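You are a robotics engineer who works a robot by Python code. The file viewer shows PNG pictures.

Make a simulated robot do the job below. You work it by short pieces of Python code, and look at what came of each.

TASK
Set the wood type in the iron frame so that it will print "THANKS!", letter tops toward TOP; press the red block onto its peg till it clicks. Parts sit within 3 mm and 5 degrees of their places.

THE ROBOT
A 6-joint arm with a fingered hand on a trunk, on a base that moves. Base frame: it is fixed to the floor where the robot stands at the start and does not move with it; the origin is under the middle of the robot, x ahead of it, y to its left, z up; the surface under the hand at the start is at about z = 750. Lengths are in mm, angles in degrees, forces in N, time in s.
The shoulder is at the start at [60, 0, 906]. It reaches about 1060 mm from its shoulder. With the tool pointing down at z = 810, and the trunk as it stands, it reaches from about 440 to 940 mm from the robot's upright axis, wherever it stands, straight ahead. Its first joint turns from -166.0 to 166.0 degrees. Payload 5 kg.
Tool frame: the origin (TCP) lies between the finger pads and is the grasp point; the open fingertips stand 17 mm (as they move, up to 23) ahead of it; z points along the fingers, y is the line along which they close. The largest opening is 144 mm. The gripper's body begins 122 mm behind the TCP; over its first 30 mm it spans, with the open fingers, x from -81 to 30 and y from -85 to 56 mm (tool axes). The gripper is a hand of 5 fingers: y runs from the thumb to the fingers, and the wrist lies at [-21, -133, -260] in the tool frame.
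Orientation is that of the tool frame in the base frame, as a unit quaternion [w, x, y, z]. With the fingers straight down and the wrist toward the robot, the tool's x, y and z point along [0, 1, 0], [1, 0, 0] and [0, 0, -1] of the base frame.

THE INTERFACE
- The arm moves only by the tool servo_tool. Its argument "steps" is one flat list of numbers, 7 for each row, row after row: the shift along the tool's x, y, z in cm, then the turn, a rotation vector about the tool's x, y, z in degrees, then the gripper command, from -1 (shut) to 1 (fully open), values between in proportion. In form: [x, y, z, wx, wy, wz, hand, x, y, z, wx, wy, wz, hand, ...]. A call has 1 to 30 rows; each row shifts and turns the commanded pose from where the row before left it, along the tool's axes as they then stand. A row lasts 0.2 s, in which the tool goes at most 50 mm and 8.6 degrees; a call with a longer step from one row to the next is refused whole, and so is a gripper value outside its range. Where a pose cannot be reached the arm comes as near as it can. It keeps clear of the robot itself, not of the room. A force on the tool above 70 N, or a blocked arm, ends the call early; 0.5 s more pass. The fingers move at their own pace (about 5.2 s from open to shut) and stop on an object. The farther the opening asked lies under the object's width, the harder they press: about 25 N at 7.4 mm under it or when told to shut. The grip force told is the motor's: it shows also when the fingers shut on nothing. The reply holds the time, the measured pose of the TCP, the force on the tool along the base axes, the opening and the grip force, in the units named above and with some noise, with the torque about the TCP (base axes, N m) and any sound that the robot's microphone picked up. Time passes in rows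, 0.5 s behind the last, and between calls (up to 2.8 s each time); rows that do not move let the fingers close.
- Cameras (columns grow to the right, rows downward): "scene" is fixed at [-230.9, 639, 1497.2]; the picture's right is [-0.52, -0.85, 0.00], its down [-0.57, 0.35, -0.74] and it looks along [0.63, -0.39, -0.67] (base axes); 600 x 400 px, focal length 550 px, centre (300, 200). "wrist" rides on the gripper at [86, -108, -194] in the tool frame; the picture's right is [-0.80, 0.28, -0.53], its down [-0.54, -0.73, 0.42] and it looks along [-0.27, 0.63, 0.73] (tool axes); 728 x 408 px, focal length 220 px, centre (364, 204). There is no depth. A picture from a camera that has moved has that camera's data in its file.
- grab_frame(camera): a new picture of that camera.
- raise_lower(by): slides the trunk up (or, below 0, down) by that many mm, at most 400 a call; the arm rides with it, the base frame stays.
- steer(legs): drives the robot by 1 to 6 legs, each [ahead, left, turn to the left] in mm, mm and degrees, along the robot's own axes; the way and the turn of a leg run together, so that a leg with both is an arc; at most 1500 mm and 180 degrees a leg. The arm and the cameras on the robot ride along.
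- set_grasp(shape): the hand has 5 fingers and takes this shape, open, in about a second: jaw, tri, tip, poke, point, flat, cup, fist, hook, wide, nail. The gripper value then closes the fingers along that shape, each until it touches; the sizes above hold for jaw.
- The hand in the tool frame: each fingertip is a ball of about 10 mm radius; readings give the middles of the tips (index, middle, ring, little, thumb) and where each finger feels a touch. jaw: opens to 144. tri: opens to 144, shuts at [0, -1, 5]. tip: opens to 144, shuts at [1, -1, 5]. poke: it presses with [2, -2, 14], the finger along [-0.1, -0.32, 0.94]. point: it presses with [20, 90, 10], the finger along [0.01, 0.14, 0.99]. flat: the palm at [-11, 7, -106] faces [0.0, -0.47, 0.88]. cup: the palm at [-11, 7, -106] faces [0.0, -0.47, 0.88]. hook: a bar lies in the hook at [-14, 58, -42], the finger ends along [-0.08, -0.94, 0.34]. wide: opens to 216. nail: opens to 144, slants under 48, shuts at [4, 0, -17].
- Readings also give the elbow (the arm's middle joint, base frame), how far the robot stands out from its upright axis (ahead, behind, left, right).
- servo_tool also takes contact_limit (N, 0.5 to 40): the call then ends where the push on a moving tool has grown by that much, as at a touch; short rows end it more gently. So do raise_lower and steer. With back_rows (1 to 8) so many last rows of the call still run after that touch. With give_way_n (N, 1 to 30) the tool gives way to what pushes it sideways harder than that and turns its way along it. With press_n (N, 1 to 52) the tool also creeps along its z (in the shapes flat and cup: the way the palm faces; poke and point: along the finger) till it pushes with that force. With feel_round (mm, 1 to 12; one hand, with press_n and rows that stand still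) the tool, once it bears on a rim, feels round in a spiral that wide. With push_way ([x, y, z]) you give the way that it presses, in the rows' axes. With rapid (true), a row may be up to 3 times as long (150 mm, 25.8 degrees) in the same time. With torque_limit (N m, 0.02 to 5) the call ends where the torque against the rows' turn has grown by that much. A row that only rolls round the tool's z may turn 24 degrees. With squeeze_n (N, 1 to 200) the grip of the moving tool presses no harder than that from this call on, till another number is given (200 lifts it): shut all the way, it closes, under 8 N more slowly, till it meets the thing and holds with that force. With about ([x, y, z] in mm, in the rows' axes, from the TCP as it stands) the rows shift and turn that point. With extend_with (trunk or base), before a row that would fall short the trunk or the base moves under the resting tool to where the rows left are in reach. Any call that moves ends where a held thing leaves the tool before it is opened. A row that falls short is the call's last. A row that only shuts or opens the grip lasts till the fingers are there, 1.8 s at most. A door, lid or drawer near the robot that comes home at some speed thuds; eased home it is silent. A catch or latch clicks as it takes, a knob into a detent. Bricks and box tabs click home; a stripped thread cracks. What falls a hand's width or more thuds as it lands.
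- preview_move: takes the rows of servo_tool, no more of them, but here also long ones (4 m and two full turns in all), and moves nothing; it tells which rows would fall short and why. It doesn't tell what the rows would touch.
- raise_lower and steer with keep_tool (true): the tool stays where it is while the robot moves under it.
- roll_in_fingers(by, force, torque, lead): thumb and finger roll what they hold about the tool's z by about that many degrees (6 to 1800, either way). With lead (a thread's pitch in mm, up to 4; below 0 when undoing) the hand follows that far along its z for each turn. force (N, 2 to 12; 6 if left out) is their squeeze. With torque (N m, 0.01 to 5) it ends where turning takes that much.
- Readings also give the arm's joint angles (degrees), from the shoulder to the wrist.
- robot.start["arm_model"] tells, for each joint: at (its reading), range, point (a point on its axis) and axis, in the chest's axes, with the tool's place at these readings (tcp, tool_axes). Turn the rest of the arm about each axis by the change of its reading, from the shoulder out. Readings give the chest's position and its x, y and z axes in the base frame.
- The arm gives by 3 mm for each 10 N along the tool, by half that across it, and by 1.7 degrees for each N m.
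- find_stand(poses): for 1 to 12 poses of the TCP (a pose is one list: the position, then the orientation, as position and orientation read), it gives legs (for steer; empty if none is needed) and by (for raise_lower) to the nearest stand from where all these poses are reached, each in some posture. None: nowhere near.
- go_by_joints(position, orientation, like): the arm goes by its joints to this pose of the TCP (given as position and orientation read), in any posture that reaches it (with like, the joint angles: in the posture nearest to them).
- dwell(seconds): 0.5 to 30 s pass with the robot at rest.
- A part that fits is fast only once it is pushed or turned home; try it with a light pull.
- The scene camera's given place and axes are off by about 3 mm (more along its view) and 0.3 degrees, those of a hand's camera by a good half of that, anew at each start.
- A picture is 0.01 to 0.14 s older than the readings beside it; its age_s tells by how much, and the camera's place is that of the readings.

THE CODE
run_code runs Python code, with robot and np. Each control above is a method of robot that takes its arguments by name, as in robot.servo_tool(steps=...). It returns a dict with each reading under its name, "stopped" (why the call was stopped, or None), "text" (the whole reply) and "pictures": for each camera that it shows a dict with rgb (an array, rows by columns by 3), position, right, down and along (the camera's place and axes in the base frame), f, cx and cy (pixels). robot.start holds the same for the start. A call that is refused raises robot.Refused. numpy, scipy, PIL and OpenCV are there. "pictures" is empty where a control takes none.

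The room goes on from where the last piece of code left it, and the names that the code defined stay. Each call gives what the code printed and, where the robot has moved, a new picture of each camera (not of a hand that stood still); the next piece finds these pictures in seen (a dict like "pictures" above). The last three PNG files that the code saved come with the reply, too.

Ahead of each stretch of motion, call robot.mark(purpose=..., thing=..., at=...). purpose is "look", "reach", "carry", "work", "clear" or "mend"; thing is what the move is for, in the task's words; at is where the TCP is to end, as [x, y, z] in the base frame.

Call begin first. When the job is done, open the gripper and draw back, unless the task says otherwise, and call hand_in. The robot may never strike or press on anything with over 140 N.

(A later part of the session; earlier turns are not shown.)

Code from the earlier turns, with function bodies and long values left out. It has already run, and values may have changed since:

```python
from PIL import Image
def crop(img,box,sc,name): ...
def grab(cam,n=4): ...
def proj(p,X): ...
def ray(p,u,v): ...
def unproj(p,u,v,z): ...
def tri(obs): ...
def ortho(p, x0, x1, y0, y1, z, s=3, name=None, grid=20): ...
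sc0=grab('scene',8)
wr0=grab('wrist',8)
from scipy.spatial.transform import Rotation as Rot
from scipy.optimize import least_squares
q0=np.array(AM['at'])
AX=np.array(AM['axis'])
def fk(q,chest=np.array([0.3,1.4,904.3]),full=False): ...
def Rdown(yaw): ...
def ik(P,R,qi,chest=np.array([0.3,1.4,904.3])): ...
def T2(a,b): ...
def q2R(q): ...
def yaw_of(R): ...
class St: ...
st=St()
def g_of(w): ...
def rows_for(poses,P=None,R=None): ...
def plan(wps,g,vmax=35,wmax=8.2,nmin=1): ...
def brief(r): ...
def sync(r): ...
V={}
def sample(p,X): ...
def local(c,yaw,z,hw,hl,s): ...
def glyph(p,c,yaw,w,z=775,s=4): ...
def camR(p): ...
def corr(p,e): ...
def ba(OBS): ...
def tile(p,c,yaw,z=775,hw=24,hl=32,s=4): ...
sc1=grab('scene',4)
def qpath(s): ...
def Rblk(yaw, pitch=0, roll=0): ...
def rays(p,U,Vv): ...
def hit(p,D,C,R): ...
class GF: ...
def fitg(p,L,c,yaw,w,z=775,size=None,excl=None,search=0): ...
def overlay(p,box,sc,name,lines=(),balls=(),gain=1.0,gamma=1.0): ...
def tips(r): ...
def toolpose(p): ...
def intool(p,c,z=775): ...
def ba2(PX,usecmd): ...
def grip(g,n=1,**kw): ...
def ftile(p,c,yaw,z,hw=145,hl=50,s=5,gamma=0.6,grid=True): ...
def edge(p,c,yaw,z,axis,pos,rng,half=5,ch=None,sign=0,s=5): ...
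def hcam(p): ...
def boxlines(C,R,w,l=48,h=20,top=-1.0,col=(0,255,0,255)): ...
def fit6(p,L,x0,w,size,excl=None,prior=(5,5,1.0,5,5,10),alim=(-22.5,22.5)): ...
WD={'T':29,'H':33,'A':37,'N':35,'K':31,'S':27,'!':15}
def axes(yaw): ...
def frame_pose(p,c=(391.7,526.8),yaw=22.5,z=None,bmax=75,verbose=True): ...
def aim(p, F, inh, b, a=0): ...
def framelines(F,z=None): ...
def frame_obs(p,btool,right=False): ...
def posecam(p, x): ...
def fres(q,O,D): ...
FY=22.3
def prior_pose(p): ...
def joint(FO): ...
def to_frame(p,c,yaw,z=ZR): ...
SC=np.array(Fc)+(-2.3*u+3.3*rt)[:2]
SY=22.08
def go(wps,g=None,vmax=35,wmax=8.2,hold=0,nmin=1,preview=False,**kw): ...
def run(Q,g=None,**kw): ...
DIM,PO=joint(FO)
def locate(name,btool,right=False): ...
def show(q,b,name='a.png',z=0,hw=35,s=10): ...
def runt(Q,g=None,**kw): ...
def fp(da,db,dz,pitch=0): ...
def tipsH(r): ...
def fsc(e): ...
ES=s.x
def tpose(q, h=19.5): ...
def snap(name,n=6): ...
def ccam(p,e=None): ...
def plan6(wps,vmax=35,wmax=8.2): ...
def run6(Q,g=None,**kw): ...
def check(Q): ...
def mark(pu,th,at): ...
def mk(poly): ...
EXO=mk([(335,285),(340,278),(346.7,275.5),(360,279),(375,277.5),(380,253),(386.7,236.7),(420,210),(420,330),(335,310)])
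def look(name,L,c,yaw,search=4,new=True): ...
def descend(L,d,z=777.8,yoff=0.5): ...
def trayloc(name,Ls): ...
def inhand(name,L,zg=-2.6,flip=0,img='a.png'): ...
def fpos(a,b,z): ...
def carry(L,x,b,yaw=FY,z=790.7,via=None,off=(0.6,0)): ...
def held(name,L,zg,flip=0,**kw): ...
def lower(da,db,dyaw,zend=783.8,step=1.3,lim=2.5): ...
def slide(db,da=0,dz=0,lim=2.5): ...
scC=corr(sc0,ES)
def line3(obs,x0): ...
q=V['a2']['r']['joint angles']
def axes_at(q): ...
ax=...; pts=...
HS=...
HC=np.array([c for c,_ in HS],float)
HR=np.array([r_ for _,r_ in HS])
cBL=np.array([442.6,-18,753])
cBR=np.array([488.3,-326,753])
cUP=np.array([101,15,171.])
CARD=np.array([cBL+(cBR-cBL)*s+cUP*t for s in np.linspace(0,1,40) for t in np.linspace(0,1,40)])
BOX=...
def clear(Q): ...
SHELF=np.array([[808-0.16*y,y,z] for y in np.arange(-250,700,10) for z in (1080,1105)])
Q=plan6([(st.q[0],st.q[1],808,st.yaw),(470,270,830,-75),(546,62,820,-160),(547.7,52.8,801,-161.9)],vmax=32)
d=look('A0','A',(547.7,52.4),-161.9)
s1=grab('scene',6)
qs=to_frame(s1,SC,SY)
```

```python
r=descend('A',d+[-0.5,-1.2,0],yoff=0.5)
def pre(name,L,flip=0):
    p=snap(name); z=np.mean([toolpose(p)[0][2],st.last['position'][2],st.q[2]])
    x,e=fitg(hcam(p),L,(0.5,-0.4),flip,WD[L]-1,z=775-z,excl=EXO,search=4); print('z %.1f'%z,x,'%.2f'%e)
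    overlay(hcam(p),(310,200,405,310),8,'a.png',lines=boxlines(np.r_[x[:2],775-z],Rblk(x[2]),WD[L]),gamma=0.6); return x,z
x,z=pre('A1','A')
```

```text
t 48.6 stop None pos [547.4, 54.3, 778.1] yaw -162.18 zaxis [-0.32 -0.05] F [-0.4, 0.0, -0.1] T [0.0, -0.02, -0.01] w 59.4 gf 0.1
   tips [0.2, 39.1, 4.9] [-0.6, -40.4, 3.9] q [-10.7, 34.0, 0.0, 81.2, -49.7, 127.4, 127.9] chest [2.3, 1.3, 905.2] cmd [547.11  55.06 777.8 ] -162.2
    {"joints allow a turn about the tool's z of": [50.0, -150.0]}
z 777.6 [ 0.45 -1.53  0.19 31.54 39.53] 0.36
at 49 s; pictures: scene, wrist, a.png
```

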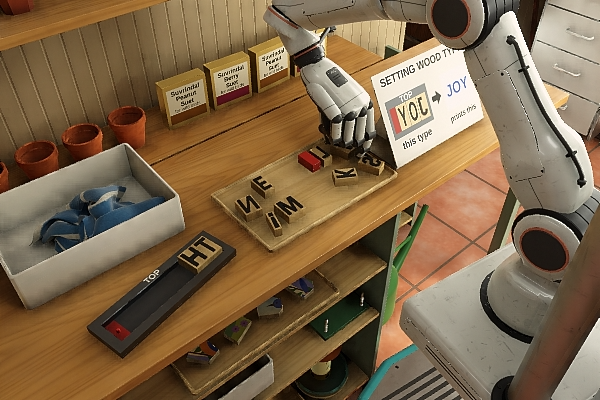

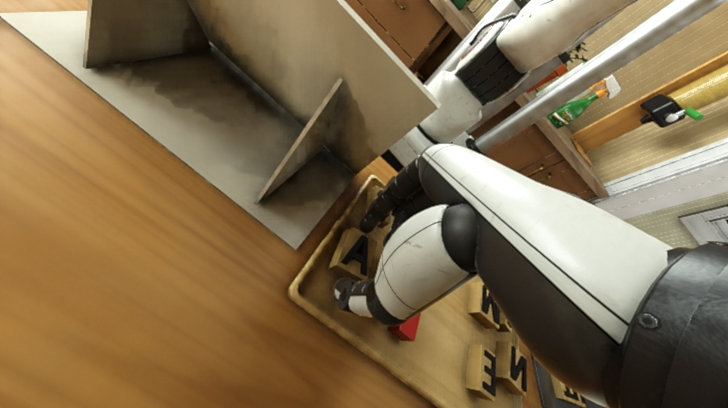

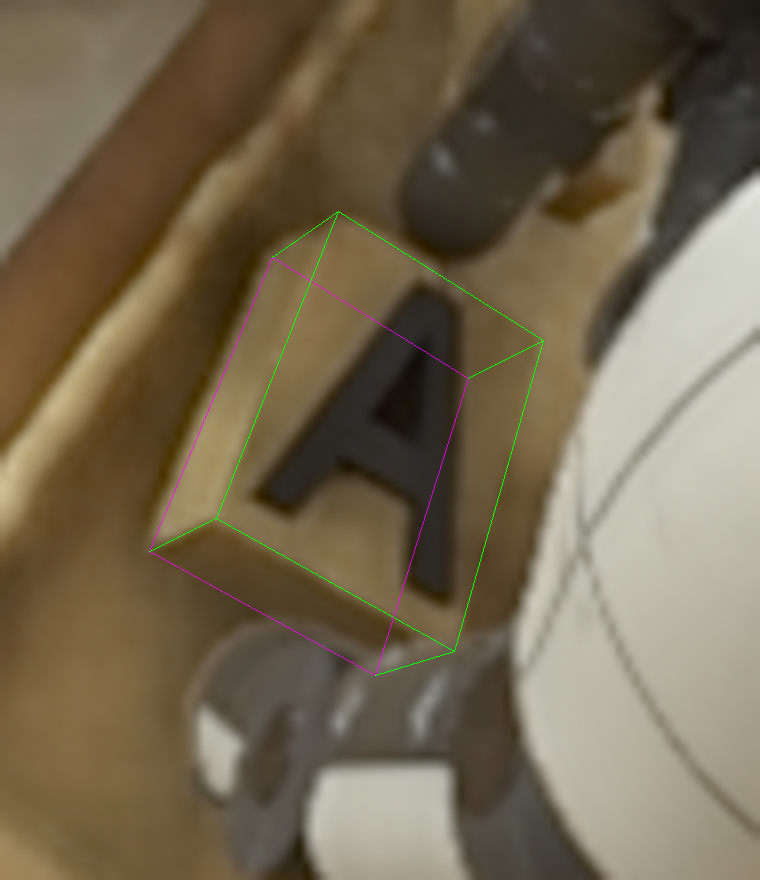

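```python
WD['A']=38
r=grip(-1,squeeze_n=8); x=inhand('A2','A',img='c.png')
assert 41<r['width']<49 and r['touch'][0] and r['touch'][4]
def carry(L,x,b,yaw=FY,z=790.2,via=None,off=(0.6,0),minclear=9):
    yw=yaw-((x[2]+90)%180-90)-0.3; t=fpos(off[0],b+off[1],z)-Rdown(yw)@[x[1],x[0],0]
    mid=[(*((st.q[:2]+t[:2])/2),832,(st.yaw+yw)/2)] if via is None else via
    up=[np.r_[st.q[:2],st.q[2]+dz,st.q[3:]] for dz in (2.5,8)]; q0_=st.q.copy(); st.q=up[-1]
    Q=np.vstack([up,plan6([(st.q[0],st.q[1],806,st.yaw)]+mid+[(t[0],t[1],z+20,yw),(*t,yw)],vmax=26)]); st.q=q0_
    assert check(Q) and clear(Q)>minclear
    mark("carry","wood type "+L if L!='R' else 'red block',(t[0],t[1],784)); return run6(Q)
r=carry('A',x,30.5,via=[(535,95,824,-150),(470,280,832,-72)])
p=snap('A3'); q=locate('A3',30); h=held('A3','A',-2.6); show(q,40,z=h[2],hw=45,s=8)
```

```text
t 50.1 stop None pos [547.4, 54.2, 778.1] yaw -162.18 zaxis [-0.41  0.02] F [-0.4, 0.0, -0.1] T [0.0, 0.0, 0.01] w 46.4 gf 7.9
   tips [0.7, 31.2, 5.3] [-0.3, -33.8, 4.8] q [-10.6, 34.0, 0.0, 81.2, -49.7, 127.4, 127.9] chest [2.3, 1.3, 905.2] cmd [547.11  55.06 777.8 ] -162.2
    {'mean force': [0.2, 0.25, 0.02], 'touch': [[1.1, 23.6, 5.0], None, None, None, [0.2, -23.0, 4.4]], "joints allow a turn about the tool's z of": [50.0, -150.0]}
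in hand [ 1.26 -1.42  0.06 30.97 40.66] 0.35
30 every row is in reach
{'card': (15, 'row', 0, 'part', 3), 'box': (27, 'row', 23, 'part', 1), 'shelf': (66, 'row', 3, 'part', 18)}
t 56.5 stop None pos [401.1, 495.5, 791.0] yaw 22.18 zaxis [-0.1   0.06] F [-0.4, -0.3, -0.4] T [0.0, 0.0, -0.02] w 45.9 gf 8.4
   tips [0.7, 31.2, 5.3] [-0.3, -33.8, 4.8] q [-61.9, 12.5, 0.0, 110.4, -52.8, 40.1, 60.3] chest [0.3, 1.4, 906.0] cmd [403.73 497.65 790.2 ] 21.94
    {'touch': [[0.7, 23.5, 5.4], None, None, None, [0.0, -23.6, 3.9]], "joints allow a turn about the tool's z of": [130.0, -20.0]}
tool in frame [ -2.79 -28.16  27.52   0.14  -0.09   0.05] cmd [ -0.65 -29.08  26.2    0.    -0.    -0.36] rms 0.49
in hand [ 1.15 -0.99  0.32 31.19 41.27] 0.31 | underside a -1.60 b 29.09 h 3.92 yaw 0.37
at 57 s; pictures: scene, wrist, c.png, b.png, a.png
```

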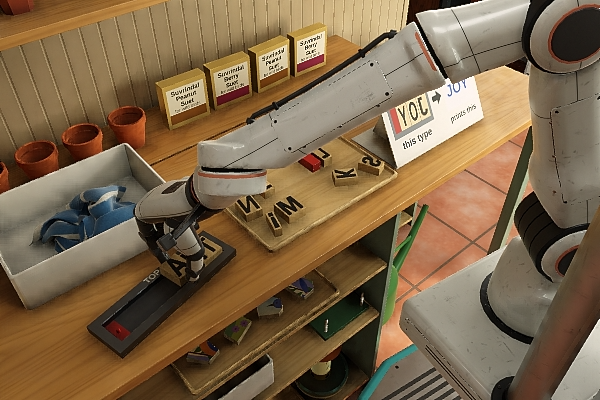

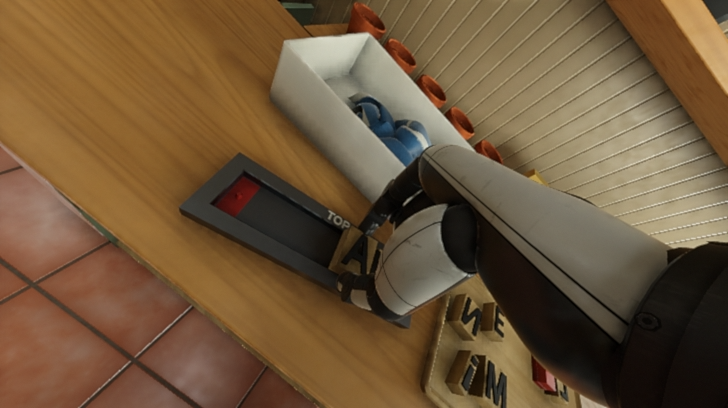

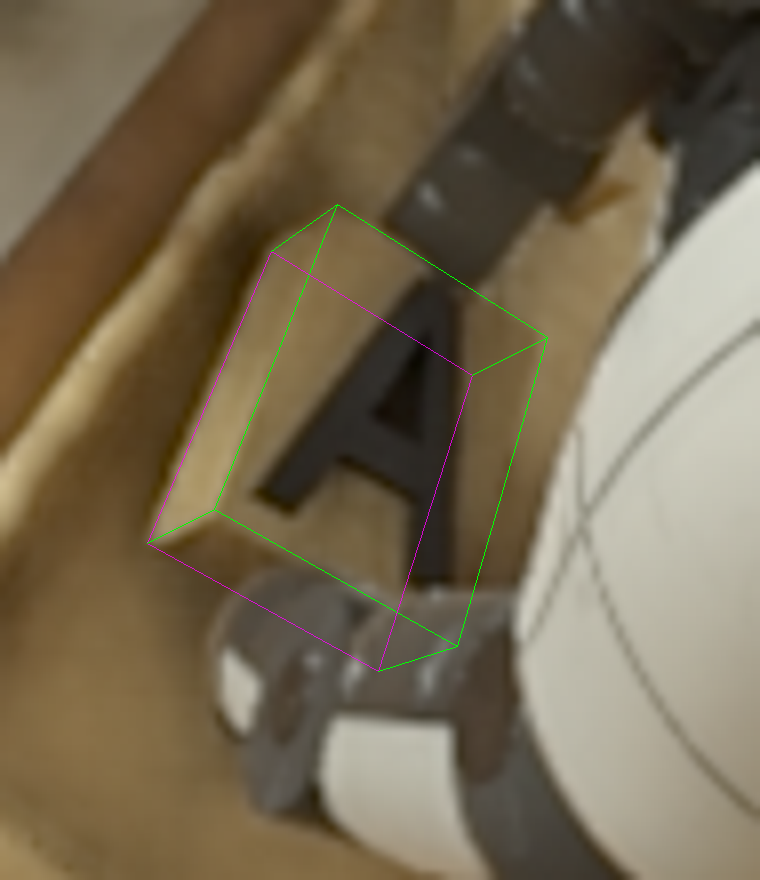

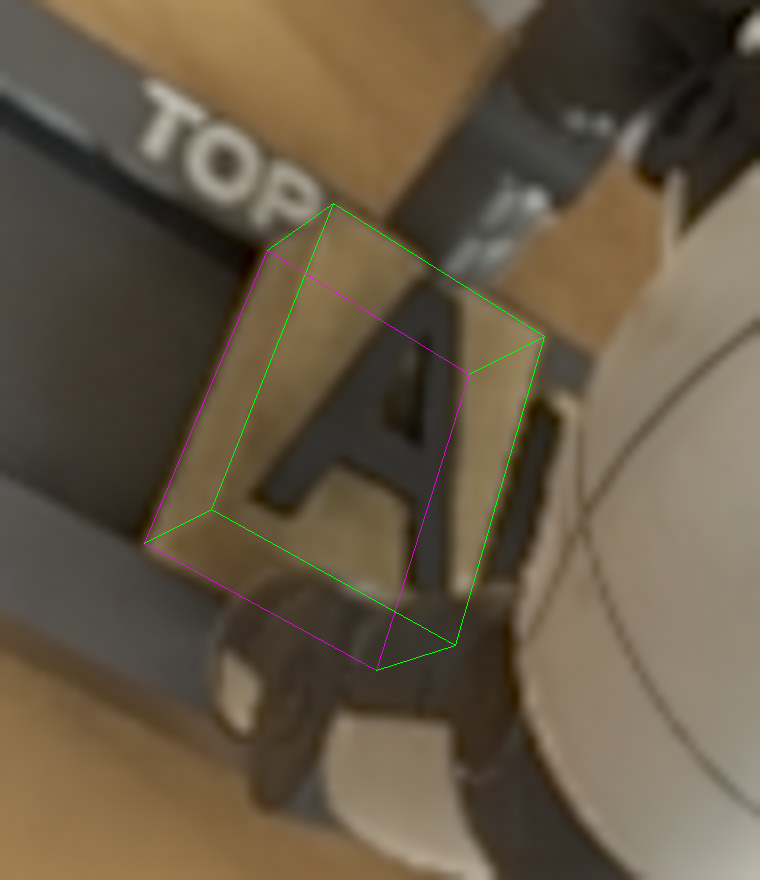

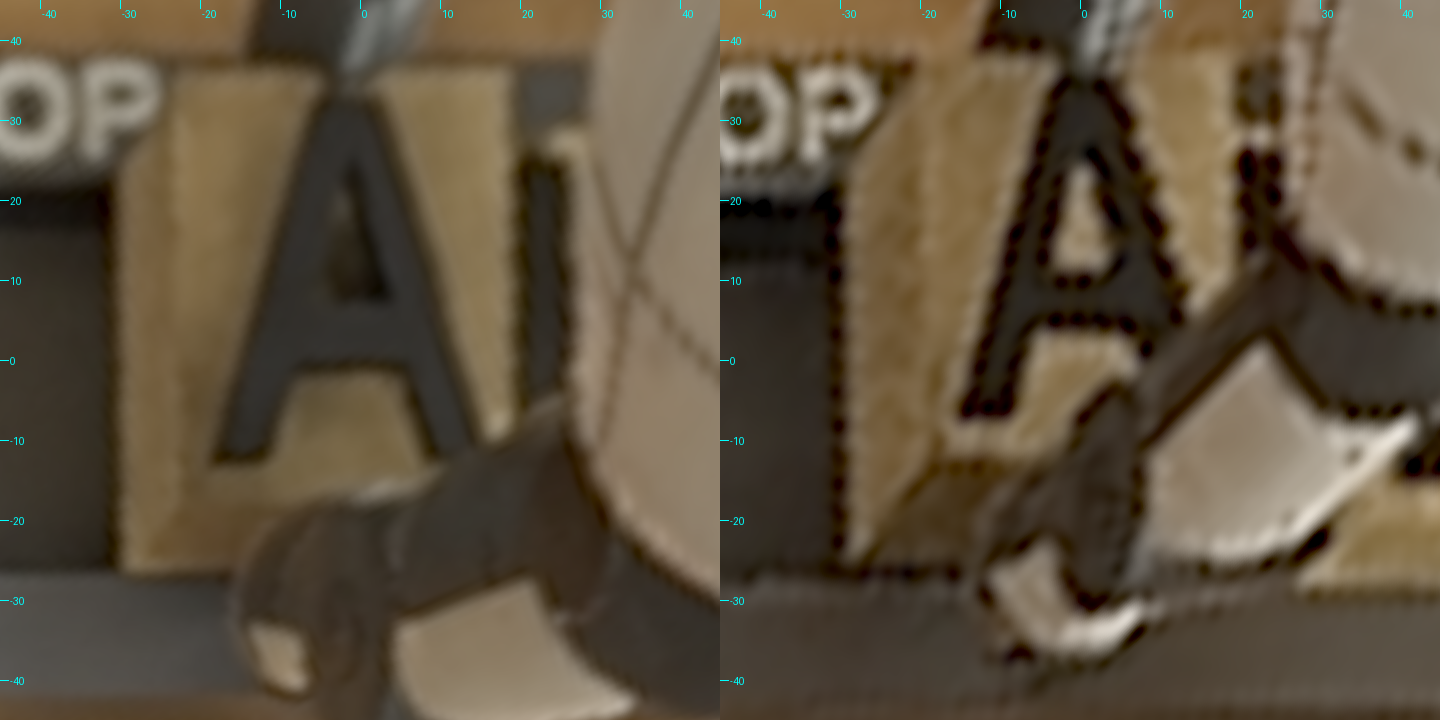

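```python
def near_edge(q,h,L):
    b0=h[1]-WD[L]/2
    e=edge(q,(0,0),0,h[2],'a',h[0]-24.3,(b0+1,b0+7),half=2.5,ch=[1,0,-1],sign=1)
    l=[edge(q,(0,0),0,h[2],'b',b0,(a,a+12),half=3,ch=[1,0,-1],sign=1) for a in (-21,7)]
    print('near edge -> a %.2f ; left edge %.2f yaw %.2f'%(e+24.1,np.mean(l),np.degrees((l[0]-l[1])/28))); return e+24.1
for nm,L in [('H3','H'),('A3','A')]:
    hh=held(nm,L,-2.6); near_edge(posecam(V[nm],PO[nm]),hh,L)
r=lower(2.4,1.4,-0.35,zend=788.0,step=1.1)
p=snap('A4'); q=locate('A4',30); h=held('A4','A',-2.6); near_edge(q,h,'A'); show(q,40,z=h[2],hw=45,s=8)
```

```text
in hand [ 1.03  0.12  0.73 26.84 41.13] 0.30 | underside a 0.91 b 64.26 h 4.44 yaw 0.67
near edge -> a 0.68 ; left edge 47.66 yaw 1.29
in hand [ 1.15 -0.99  0.32 31.19 41.27] 0.31 | underside a -1.60 b 29.09 h 3.92 yaw 0.37
near edge -> a -2.58 ; left edge 9.99 yaw 0.98
t 57.6 stop None pos [404.5, 496.3, 788.9] yaw 21.60 zaxis [-0.09  0.06] F [-0.1, 0.2, 0.3] T [-0.04, 0.0, 0.0] w 45.9 gf 8.3
   tips [0.7, 31.2, 5.3] [-0.3, -33.8, 4.8] q [-61.8, 12.9, 0.0, 110.1, -53.2, 40.3, 60.9] chest [0.3, 1.4, 906.0] cmd [406.48 497.27 788.  ] 21.59
    {'touch': [[0.2, 23.8, 4.2], None, None, None, [0.1, -24.2, 4.5]], "joints allow a turn about the tool's z of": [130.0, -20.0]}
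tool in frame [  0.02 -29.3   25.59   0.19  -0.13  -0.5 ] cmd [  1.75 -30.48  24.     0.    -0.    -0.71] rms 0.44
in hand [ 1.17 -0.97  0.22 31.32 41.45] 0.32 | underside a 1.23 b 30.20 h 1.99 yaw -0.28
near edge -> a 0.44 ; left edge 11.11 yaw 0.37
at 58 s; pictures: scene, wrist, b.png, a.png
```

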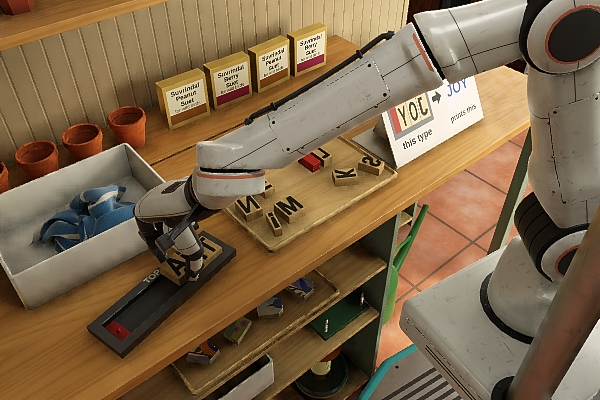

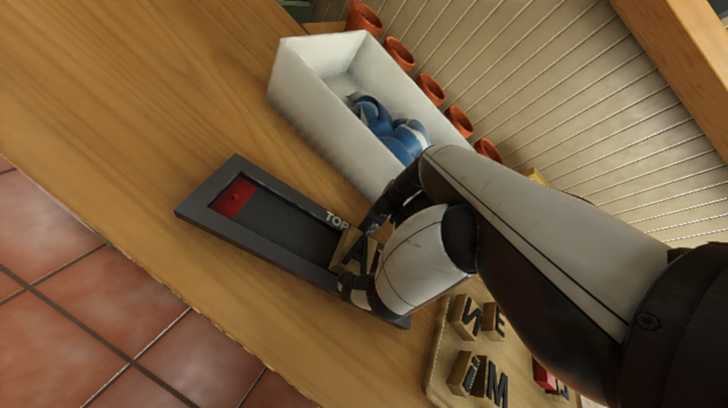

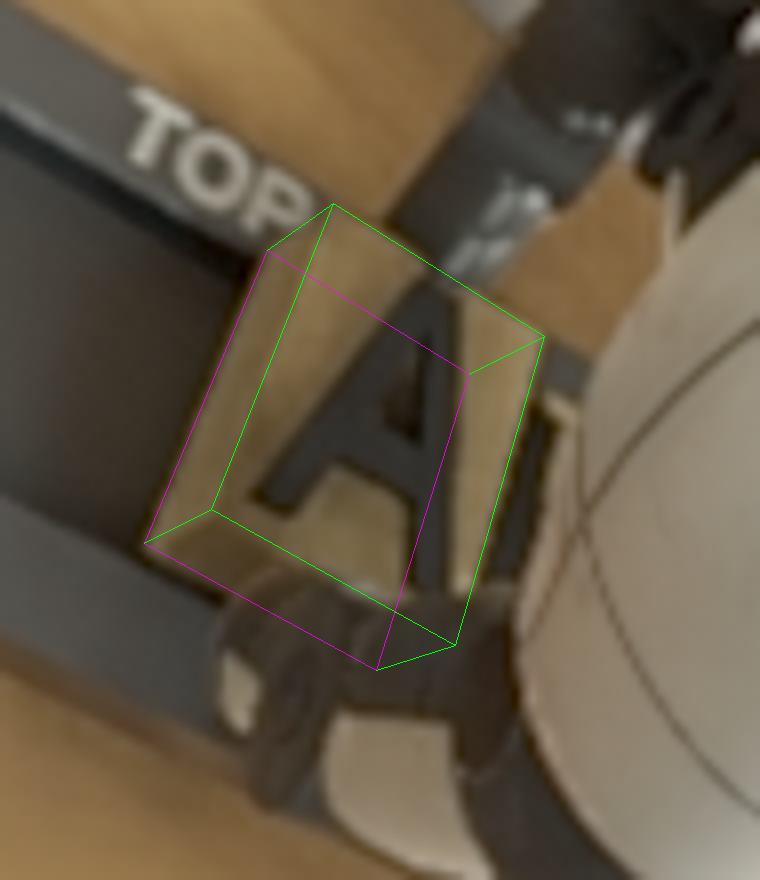

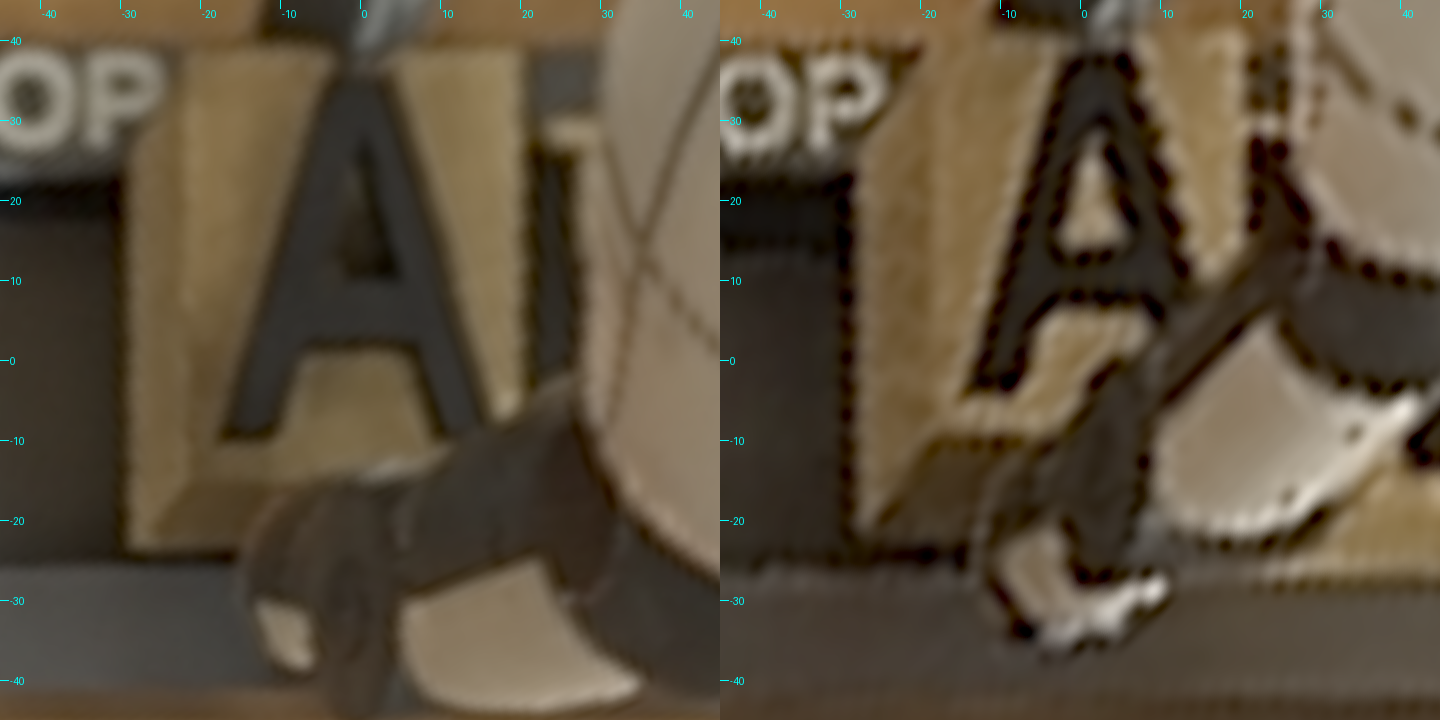

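```python
r=lower(-0.1,0,0,zend=782.8)
p=snap('A5'); q=locate('A5',30); h=held('A5','A',-2.6); show(q,40,z=0,hw=45,s=8)
assert h[2]<-2
r=slide(34.4-h[1],0,-0.2)
p=snap('A6'); q=locate('A6',34); h=held('A6','A',-2.6); show(q,40,z=0,hw=45,s=8)
```

```text
t 59.1 stop None pos [404.7, 496.4, 784.5] yaw 21.76 zaxis [-0.09  0.06] F [0.8, -0.8, 0.1] T [0.02, -0.01, 0.02] w 45.9 gf 8.2
   tips [0.7, 31.2, 5.3] [-0.3, -33.8, 4.8] q [-61.8, 13.4, 0.0, 110.3, -53.7, 39.7, 61.9] chest [0.3, 1.4, 906.0] cmd [406.39 497.23 782.8 ] 21.59
    {'touch': [[0.0, 23.9, 4.0], None, None, None, [0.3, -24.0, 3.3]], "joints allow a turn about the tool's z of": [130.0, -20.0]}
tool in frame [  0.5  -28.97  19.86   0.18  -0.13  -0.49] cmd [  1.65 -30.48  18.8    0.    -0.    -0.71] rms 0.51
in hand [ 1.14 -0.98  0.11 31.16 41.19] 0.31 | underside a 1.69 b 29.89 h -3.74 yaw -0.38
t 60.0 stop None pos [406.3, 491.8, 783.7] yaw 21.60 zaxis [-0.09  0.06] F [0.1, -0.3, -0.3] T [0.0, 0.02, 0.0] w 46.3 gf 8.2
   tips [0.7, 31.2, 5.3] [-0.3, -33.8, 4.8] q [-61.3, 13.1, 0.0, 110.9, -53.5, 39.2, 61.7] chest [0.3, 1.4, 906.0] cmd [408.1  493.05 782.6 ] 21.59
    {'touch': [[0.1, 24.0, 5.0], None, None, None, [0.0, -24.5, 3.7]], "joints allow a turn about the tool's z of": [130.0, -20.0]}
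tool in frame [  0.74 -33.06  19.23   0.14  -0.11  -0.53] cmd [  1.65 -34.99  18.6    0.    -0.    -0.71] rms 0.41
in hand [ 0.84 -1.01  0.13 31.02 40.85] 0.34 | underside a 1.62 b 34.02 h -4.37 yaw -0.41
at 60 s; pictures: scene, wrist, b.png, a.png
```

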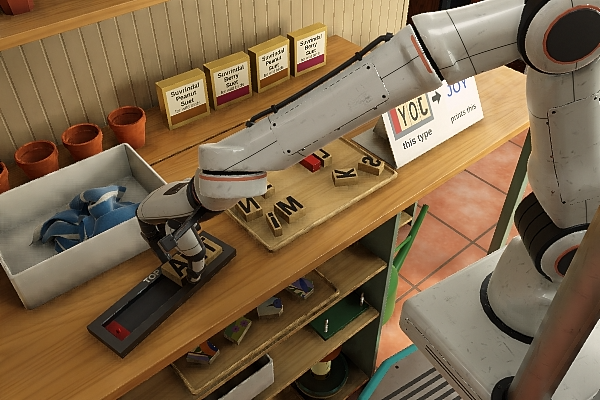

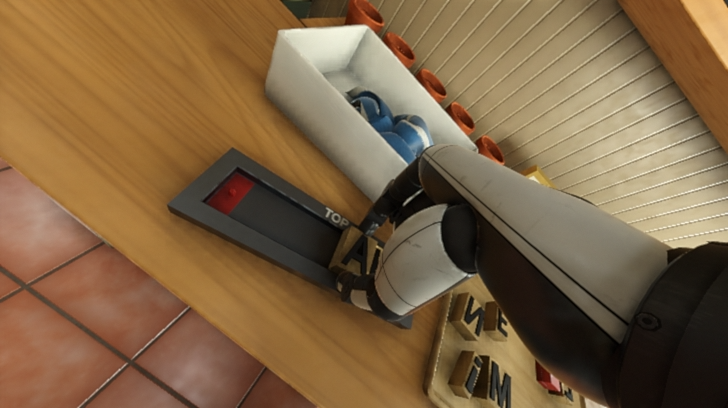

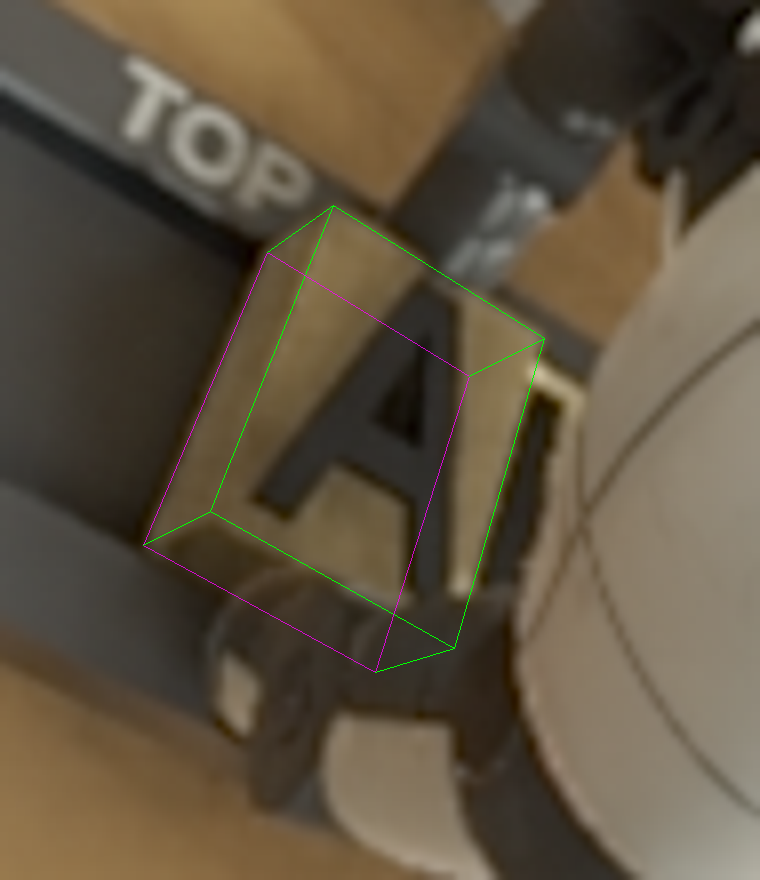

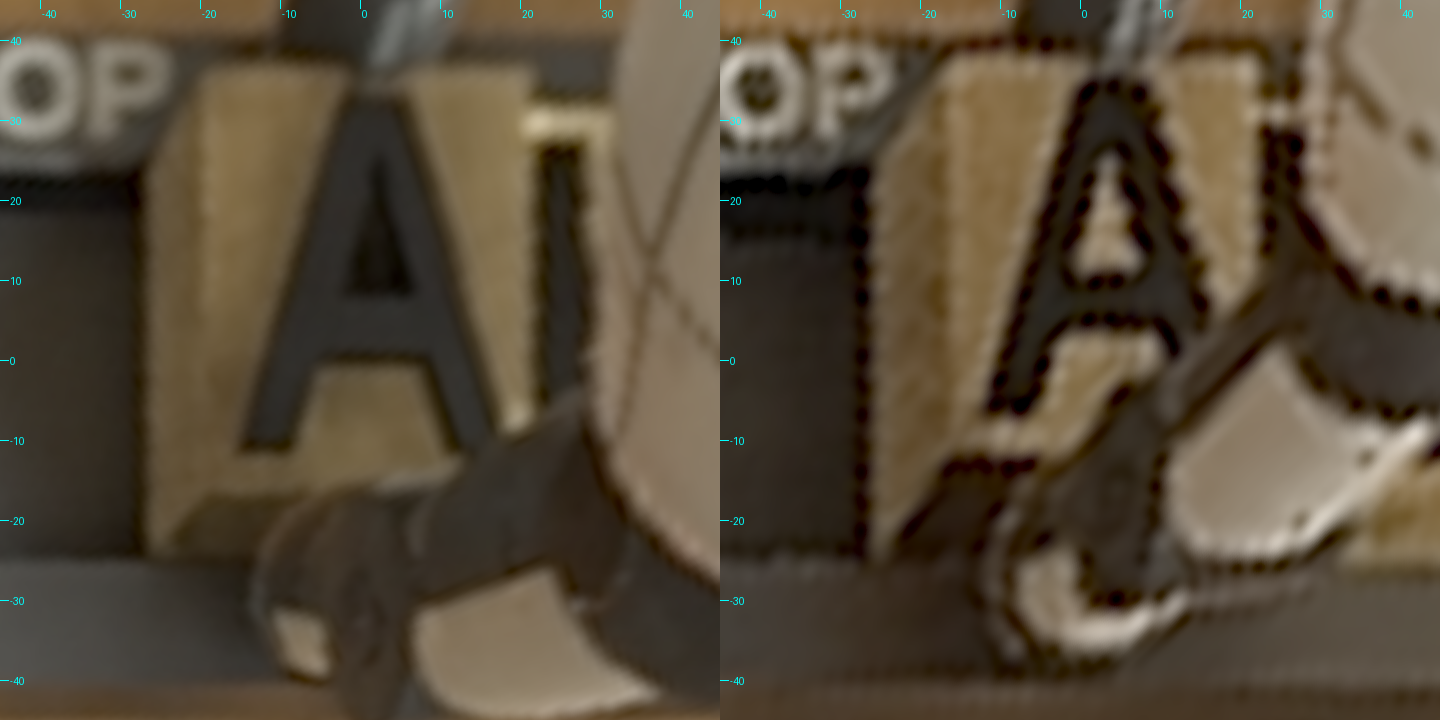

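```python
def release(name,L,b,flip=0):
    mark("clear","wood type "+L,st.P); r=grip(g_of(54))
    p=snap(name); q=locate(name,b); x,e=fitg(q,L,(0,-b),flip,WD[L]-1,z=11,search=2,excl=EXO); print(L,'set at',x,'%.2f'%e); show(q,b+10,name='c.png',z=10,hw=45,s=8); return x
x=release('A7','A',34)
assert abs(x[0])<2.2 and abs(-x[1]-34)<2 and abs(x[2])<1.5
Q=plan6([(st.q[0],st.q[1],808,st.yaw),(440,400,826,12),(486.5,319.5,815,0.9),(486.5,319.5,801,0.9)],vmax=30)
assert check(Q) and clear(Q)>10
mark("reach","wood type N",(487.3,320,777.8))
r=run6(Q)
d=look('N0','N',(487.3,320),0.9)
def scene_check(Ls,name='b.png'):
    s1=grab('scene',8); qs=to_frame(s1,SC,SY); Image.fromarray(ftile(qs,(0,0),0,10)).save(name)
    for L,b in Ls: x,e=fitg(qs,L,(0,-b),0,WD[L]-1,z=11); print(L,'a %.2f b %.2f yaw %.2f'%(x[0],-x[1],x[2]),x[3:],'%.2f'%e)
scene_check([('T',101),('H',69.5),('A',34)])
```

```text
t 61.3 stop None pos [406.4, 492.1, 784.0] yaw 21.60 zaxis [-0.09  0.06] F [0.4, 0.1, 0.7] T [0.01, -0.02, 0.02] w 54.9 gf 0.2
   tips [-0.3, 35.8, 5.6] [0.4, -37.9, 4.3] q [-61.3, 13.1, 0.0, 110.8, -53.5, 39.2, 61.7] chest [0.3, 1.4, 906.0] cmd [408.1  493.05 782.6 ] 21.59
    {'mean force': [-0.22, 0.07, -0.08], "joints allow a turn about the tool's z of": [130.0, -20.0]}
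tool in frame [  1.08 -33.64  19.3    0.27  -0.06  -0.44] cmd [  1.65 -34.99  18.6    0.    -0.    -0.71] rms 0.67
A set at [ -0.04 -33.68  -0.29  31.2   40.05] 0.35
11 every row is in reach
{'card': (243, 'row', 9, 'part', 12), 'box': (20, 'row', 4, 'part', 1), 'shelf': (262, 'row', 8, 'part', 3)}
t 63.9 stop None pos [484.5, 318.8, 800.6] yaw 1.30 zaxis [0.08 0.08] F [-0.3, 0.1, 0.0] T [-0.01, 0.0, 0.0] w 55.9 gf 0.1
   tips [0.0, 37.5, 3.7] [0.4, -37.9, 4.3] q [-45.2, 1.8, 0.0, 122.1, -55.7, 42.0, 65.5] chest [0.4, 1.0, 906.0] cmd [486.5 319.5 801. ] 0.9
    {"joints allow a turn about the tool's z of": [190.0, -20.0]}
N [487.33 317.96   1.15  28.85  40.28] 0.31 rel [ 2.98 -0.77 -0.21] z 798.9
N [490.52 317.88   0.7   29.15  40.69] 0.32 rel [ 4.02 -1.62 -0.2 ] z 801.0
T a 0.32 b 100.86 yaw 0.02 [21.86 40.02] 0.26
H a 0.33 b 69.60 yaw 0.01 [28.13 40.98] 0.22
A a -0.04 b 34.15 yaw -0.56 [30.74 40.17] 0.29
at 64 s; pictures: scene, wrist, c.png, b.png
```

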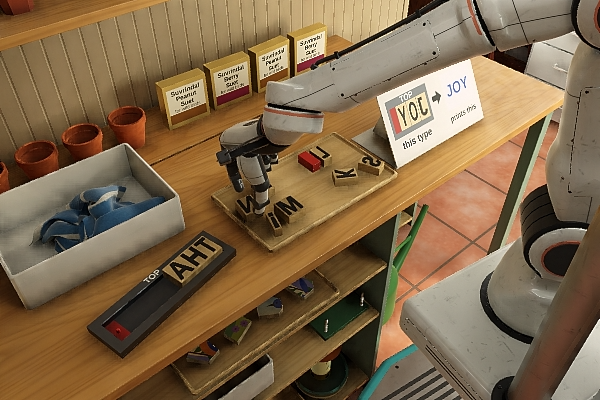

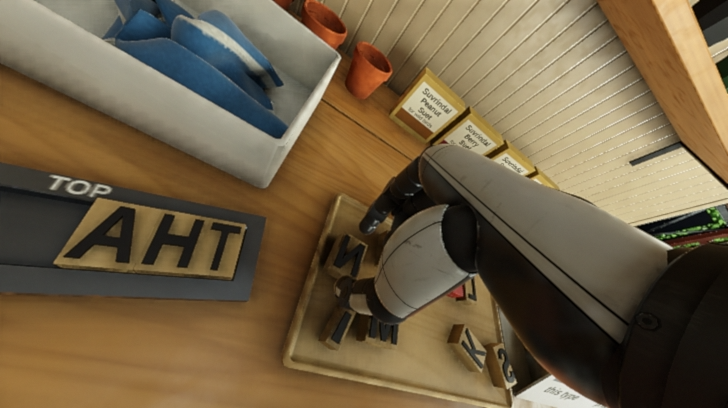

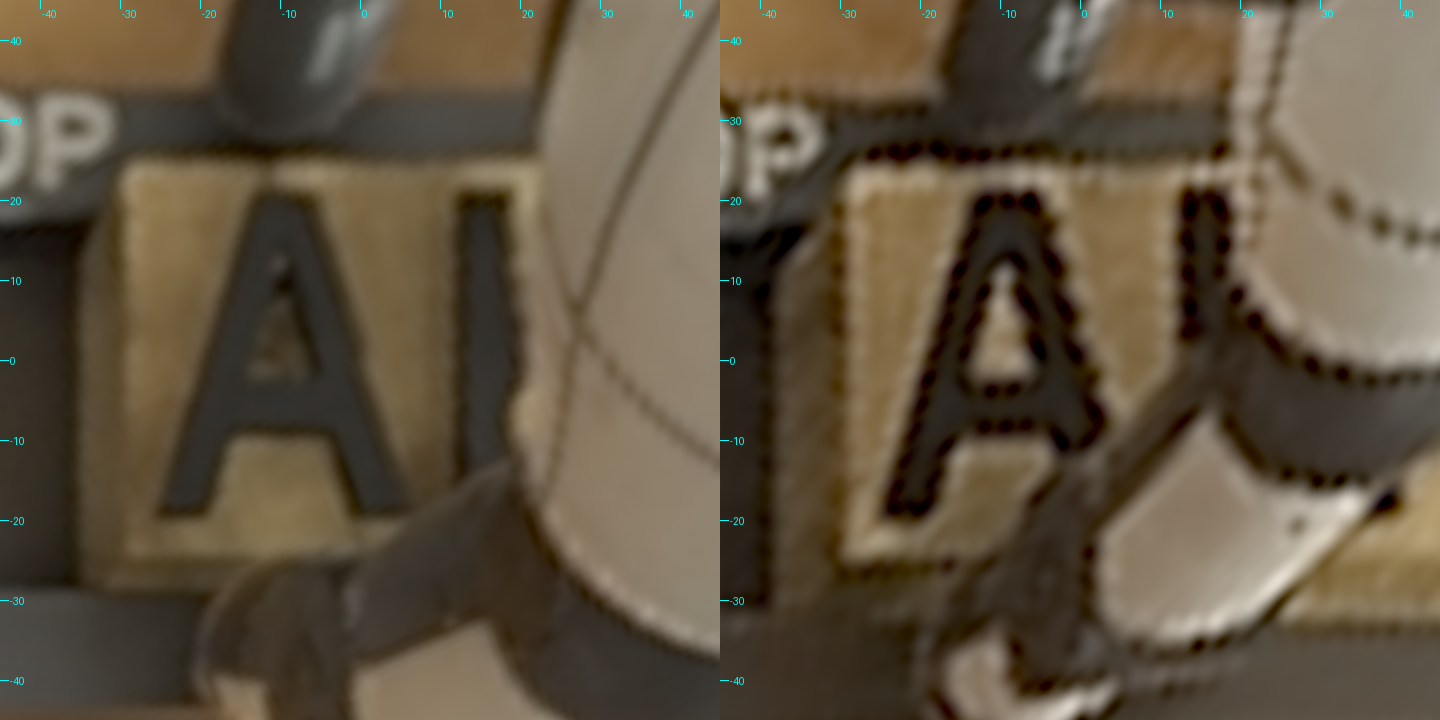

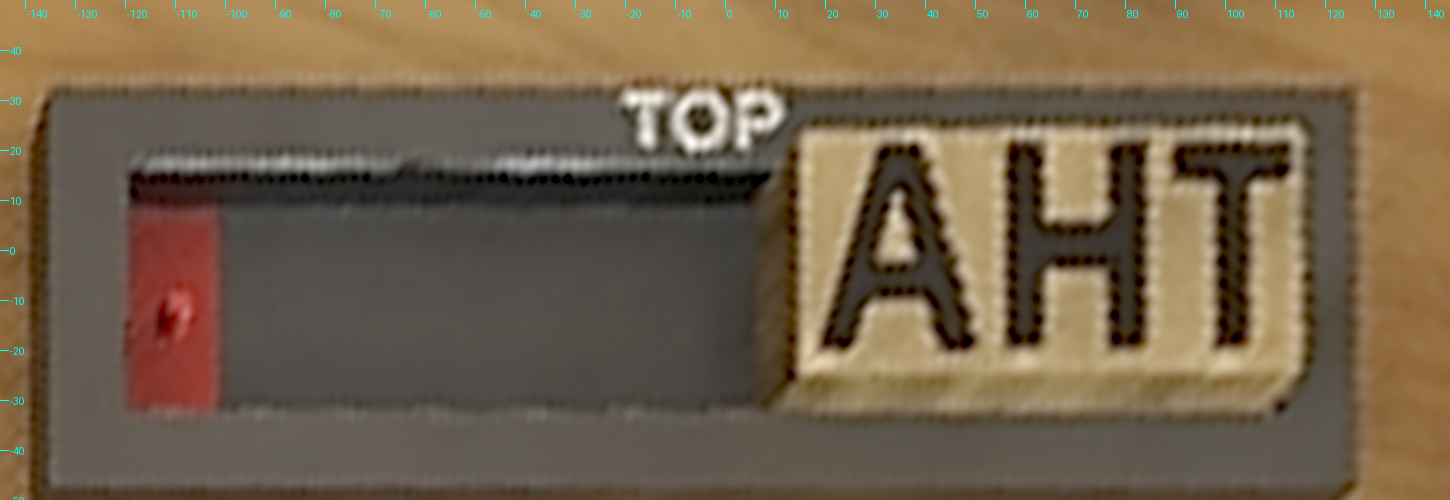

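```python
r=descend('N',d,yoff=0.0)
x,z=pre('N1','N')
assert abs(x[1]+0.3)<1.8 and abs(x[0])<3.5 and abs(z-777.7)<1.0
r=grip(-1,squeeze_n=8); x=inhand('N2','N',zg=775-z,img='a.png')
xt,e=fitg(V['N0'],'H',fpos(0,69.5,775)[:2],FY,32,search=4);print(xt)
Image.fromarray(np.vstack([ftile(V['N0'],xt[:2],xt[2],zz,hw=75,hl=45,s=6) for zz in (774,764)])).save('c.png')
```

```text
t 65.4 stop None pos [489.3, 318.3, 779.0] yaw 0.81 zaxis [0.08 0.08] F [0.7, -0.1, -0.1] T [0.01, 0.02, -0.01] w 55.9 gf 0.1
   tips [0.0, 37.5, 3.7] [0.4, -37.9, 4.3] q [-44.8, 4.3, 0.0, 122.8, -58.3, 39.6, 70.2] chest [0.4, 1.0, 906.0] cmd [489.99 318.71 777.8 ] 0.69
    {"joints allow a turn about the tool's z of": [180.0, -20.0]}
z 778.2 [-1.34 -0.77 -0.09 29.11 41.26] 0.34
t 66.9 stop None pos [489.2, 318.3, 778.8] yaw 0.81 zaxis [ 0.08 -0.08] F [0.4, 0.1, 0.4] T [0.0, -0.05, 0.03] w 44.8 gf 8.3
   tips [-0.1, 32.2, 5.0] [1.0, -32.3, 4.3] q [-44.8, 4.3, 0.0, 122.8, -58.4, 39.6, 70.2] chest [0.5, 1.0, 906.0] cmd [489.99 318.71 777.8 ] 0.69
    {'mean force': [0.01, -0.11, 0.05], 'touch': [[-0.1, 25.5, 4.9], None, None, None, [-0.9, -23.0, 3.8]], "joints allow a turn about the tool's z of": [180.0, -20.0]}
in hand [ 1.43 -0.87  0.01 28.74 40.62] 0.42
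[418.28 460.23  22.16  26.73  40.2 ]
at 67 s; pictures: scene, wrist, a.png, c.png
```

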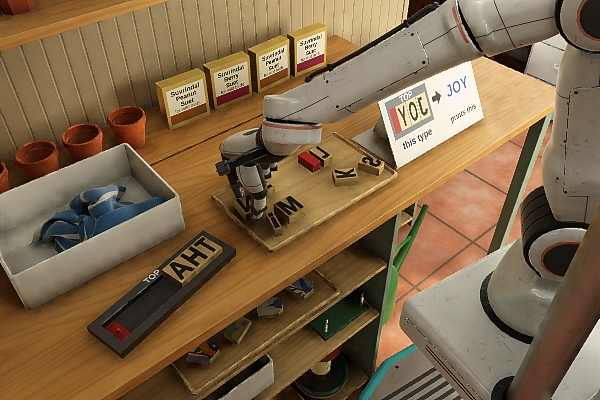

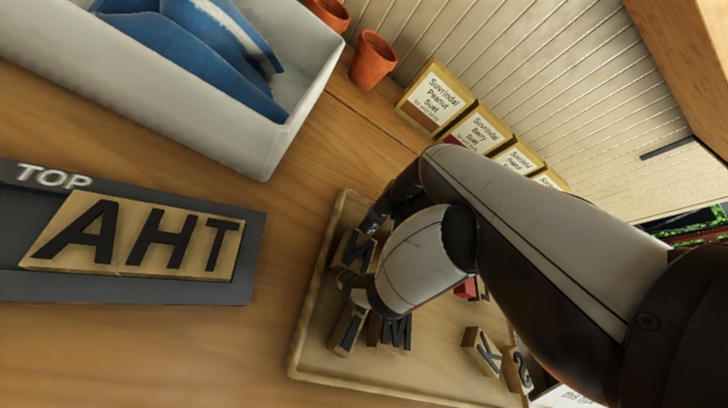

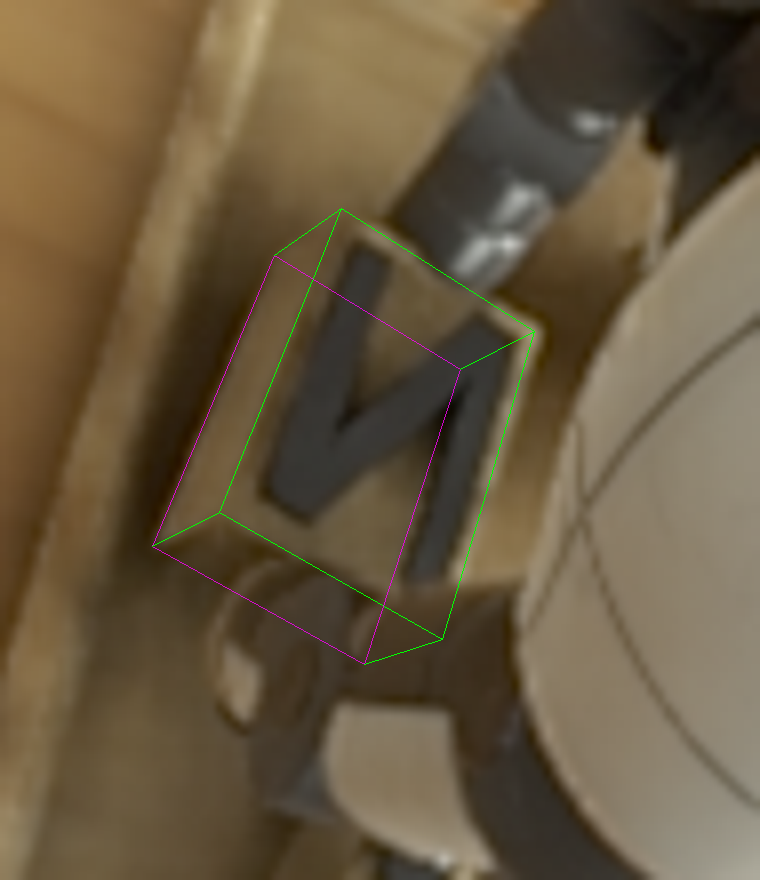

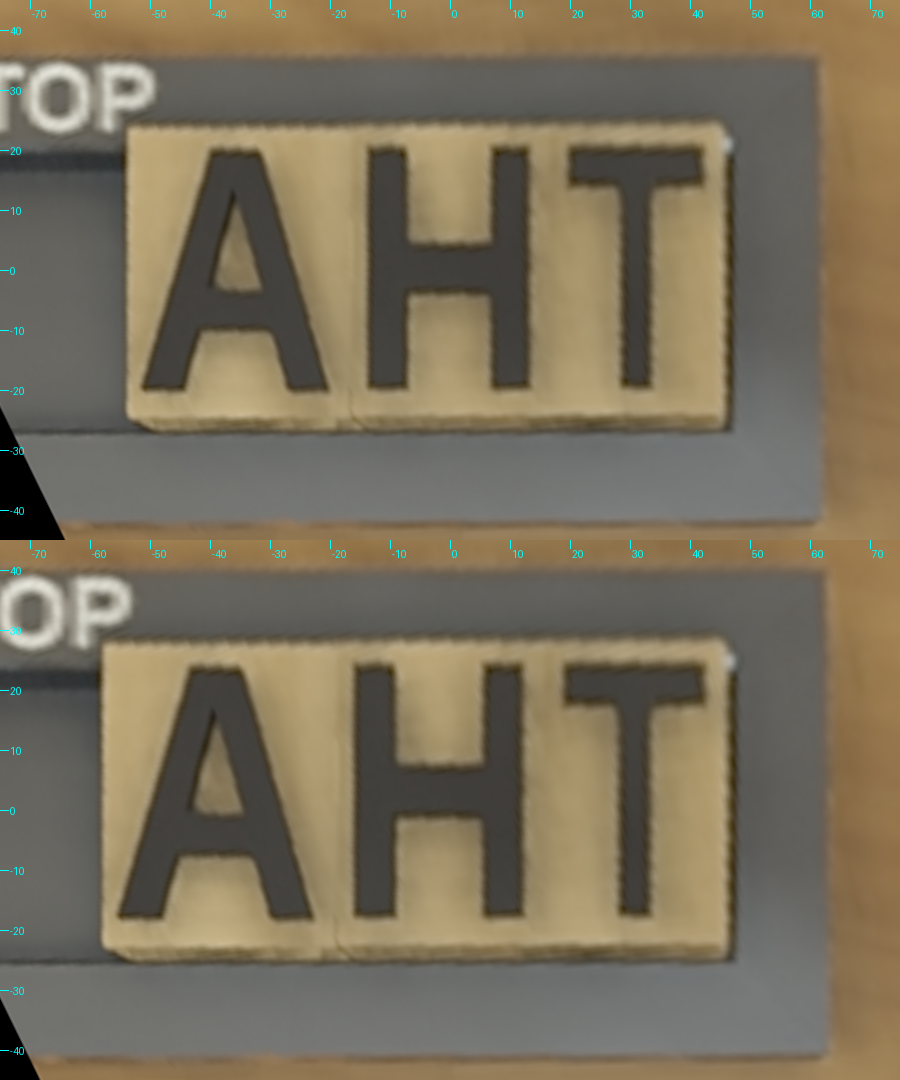

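```python
zg=775-z
r=carry('N',x,-5.0,off=(1.9,0.5),z=789.6)
p=snap('N3'); q=locate('N3',-5); h=held('N3','N',zg); ea=near_edge(q,h,'N'); show(q,0,z=h[2],hw=45,s=8)
```

```text
16 every row is in reach
{'card': (243, 'row', 2, 'part', 12), 'box': (13, 'row', 7, 'part', 1), 'shelf': (264, 'row', 4, 'part', 3)}
t 70.7 stop None pos [389.6, 529.9, 789.2] yaw 22.18 zaxis [-0.16 -0.03] F [-0.1, -0.4, 0.0] T [0.01, 0.02, -0.01] w 44.8 gf 7.8
   tips [-0.1, 32.2, 5.0] [1.0, -32.3, 4.3] q [-64.9, 16.2, 0.0, 105.7, -53.5, 43.0, 61.1] chest [0.3, 1.5, 906.0] cmd [391.7  529.95 789.6 ] 21.99
    {'touch': [[-0.1, 25.1, 5.5], None, None, None, [-0.6, -22.9, 4.0]], "joints allow a turn about the tool's z of": [110.0, -20.0]}
tool in frame [-0.84  7.35 25.09  0.11  0.    0.21] cmd [ 0.47  5.38 25.6  -0.    0.   -0.31] rms 0.42
in hand [ 1.64 -1.12  0.55 28.49 41.14] 0.47 | underside a 0.80 b -6.29 h 0.87 yaw 0.76
near edge -> a 0.43 ; left edge -23.93 yaw 0.18
at 71 s; pictures: scene, wrist, b.png, a.png
```

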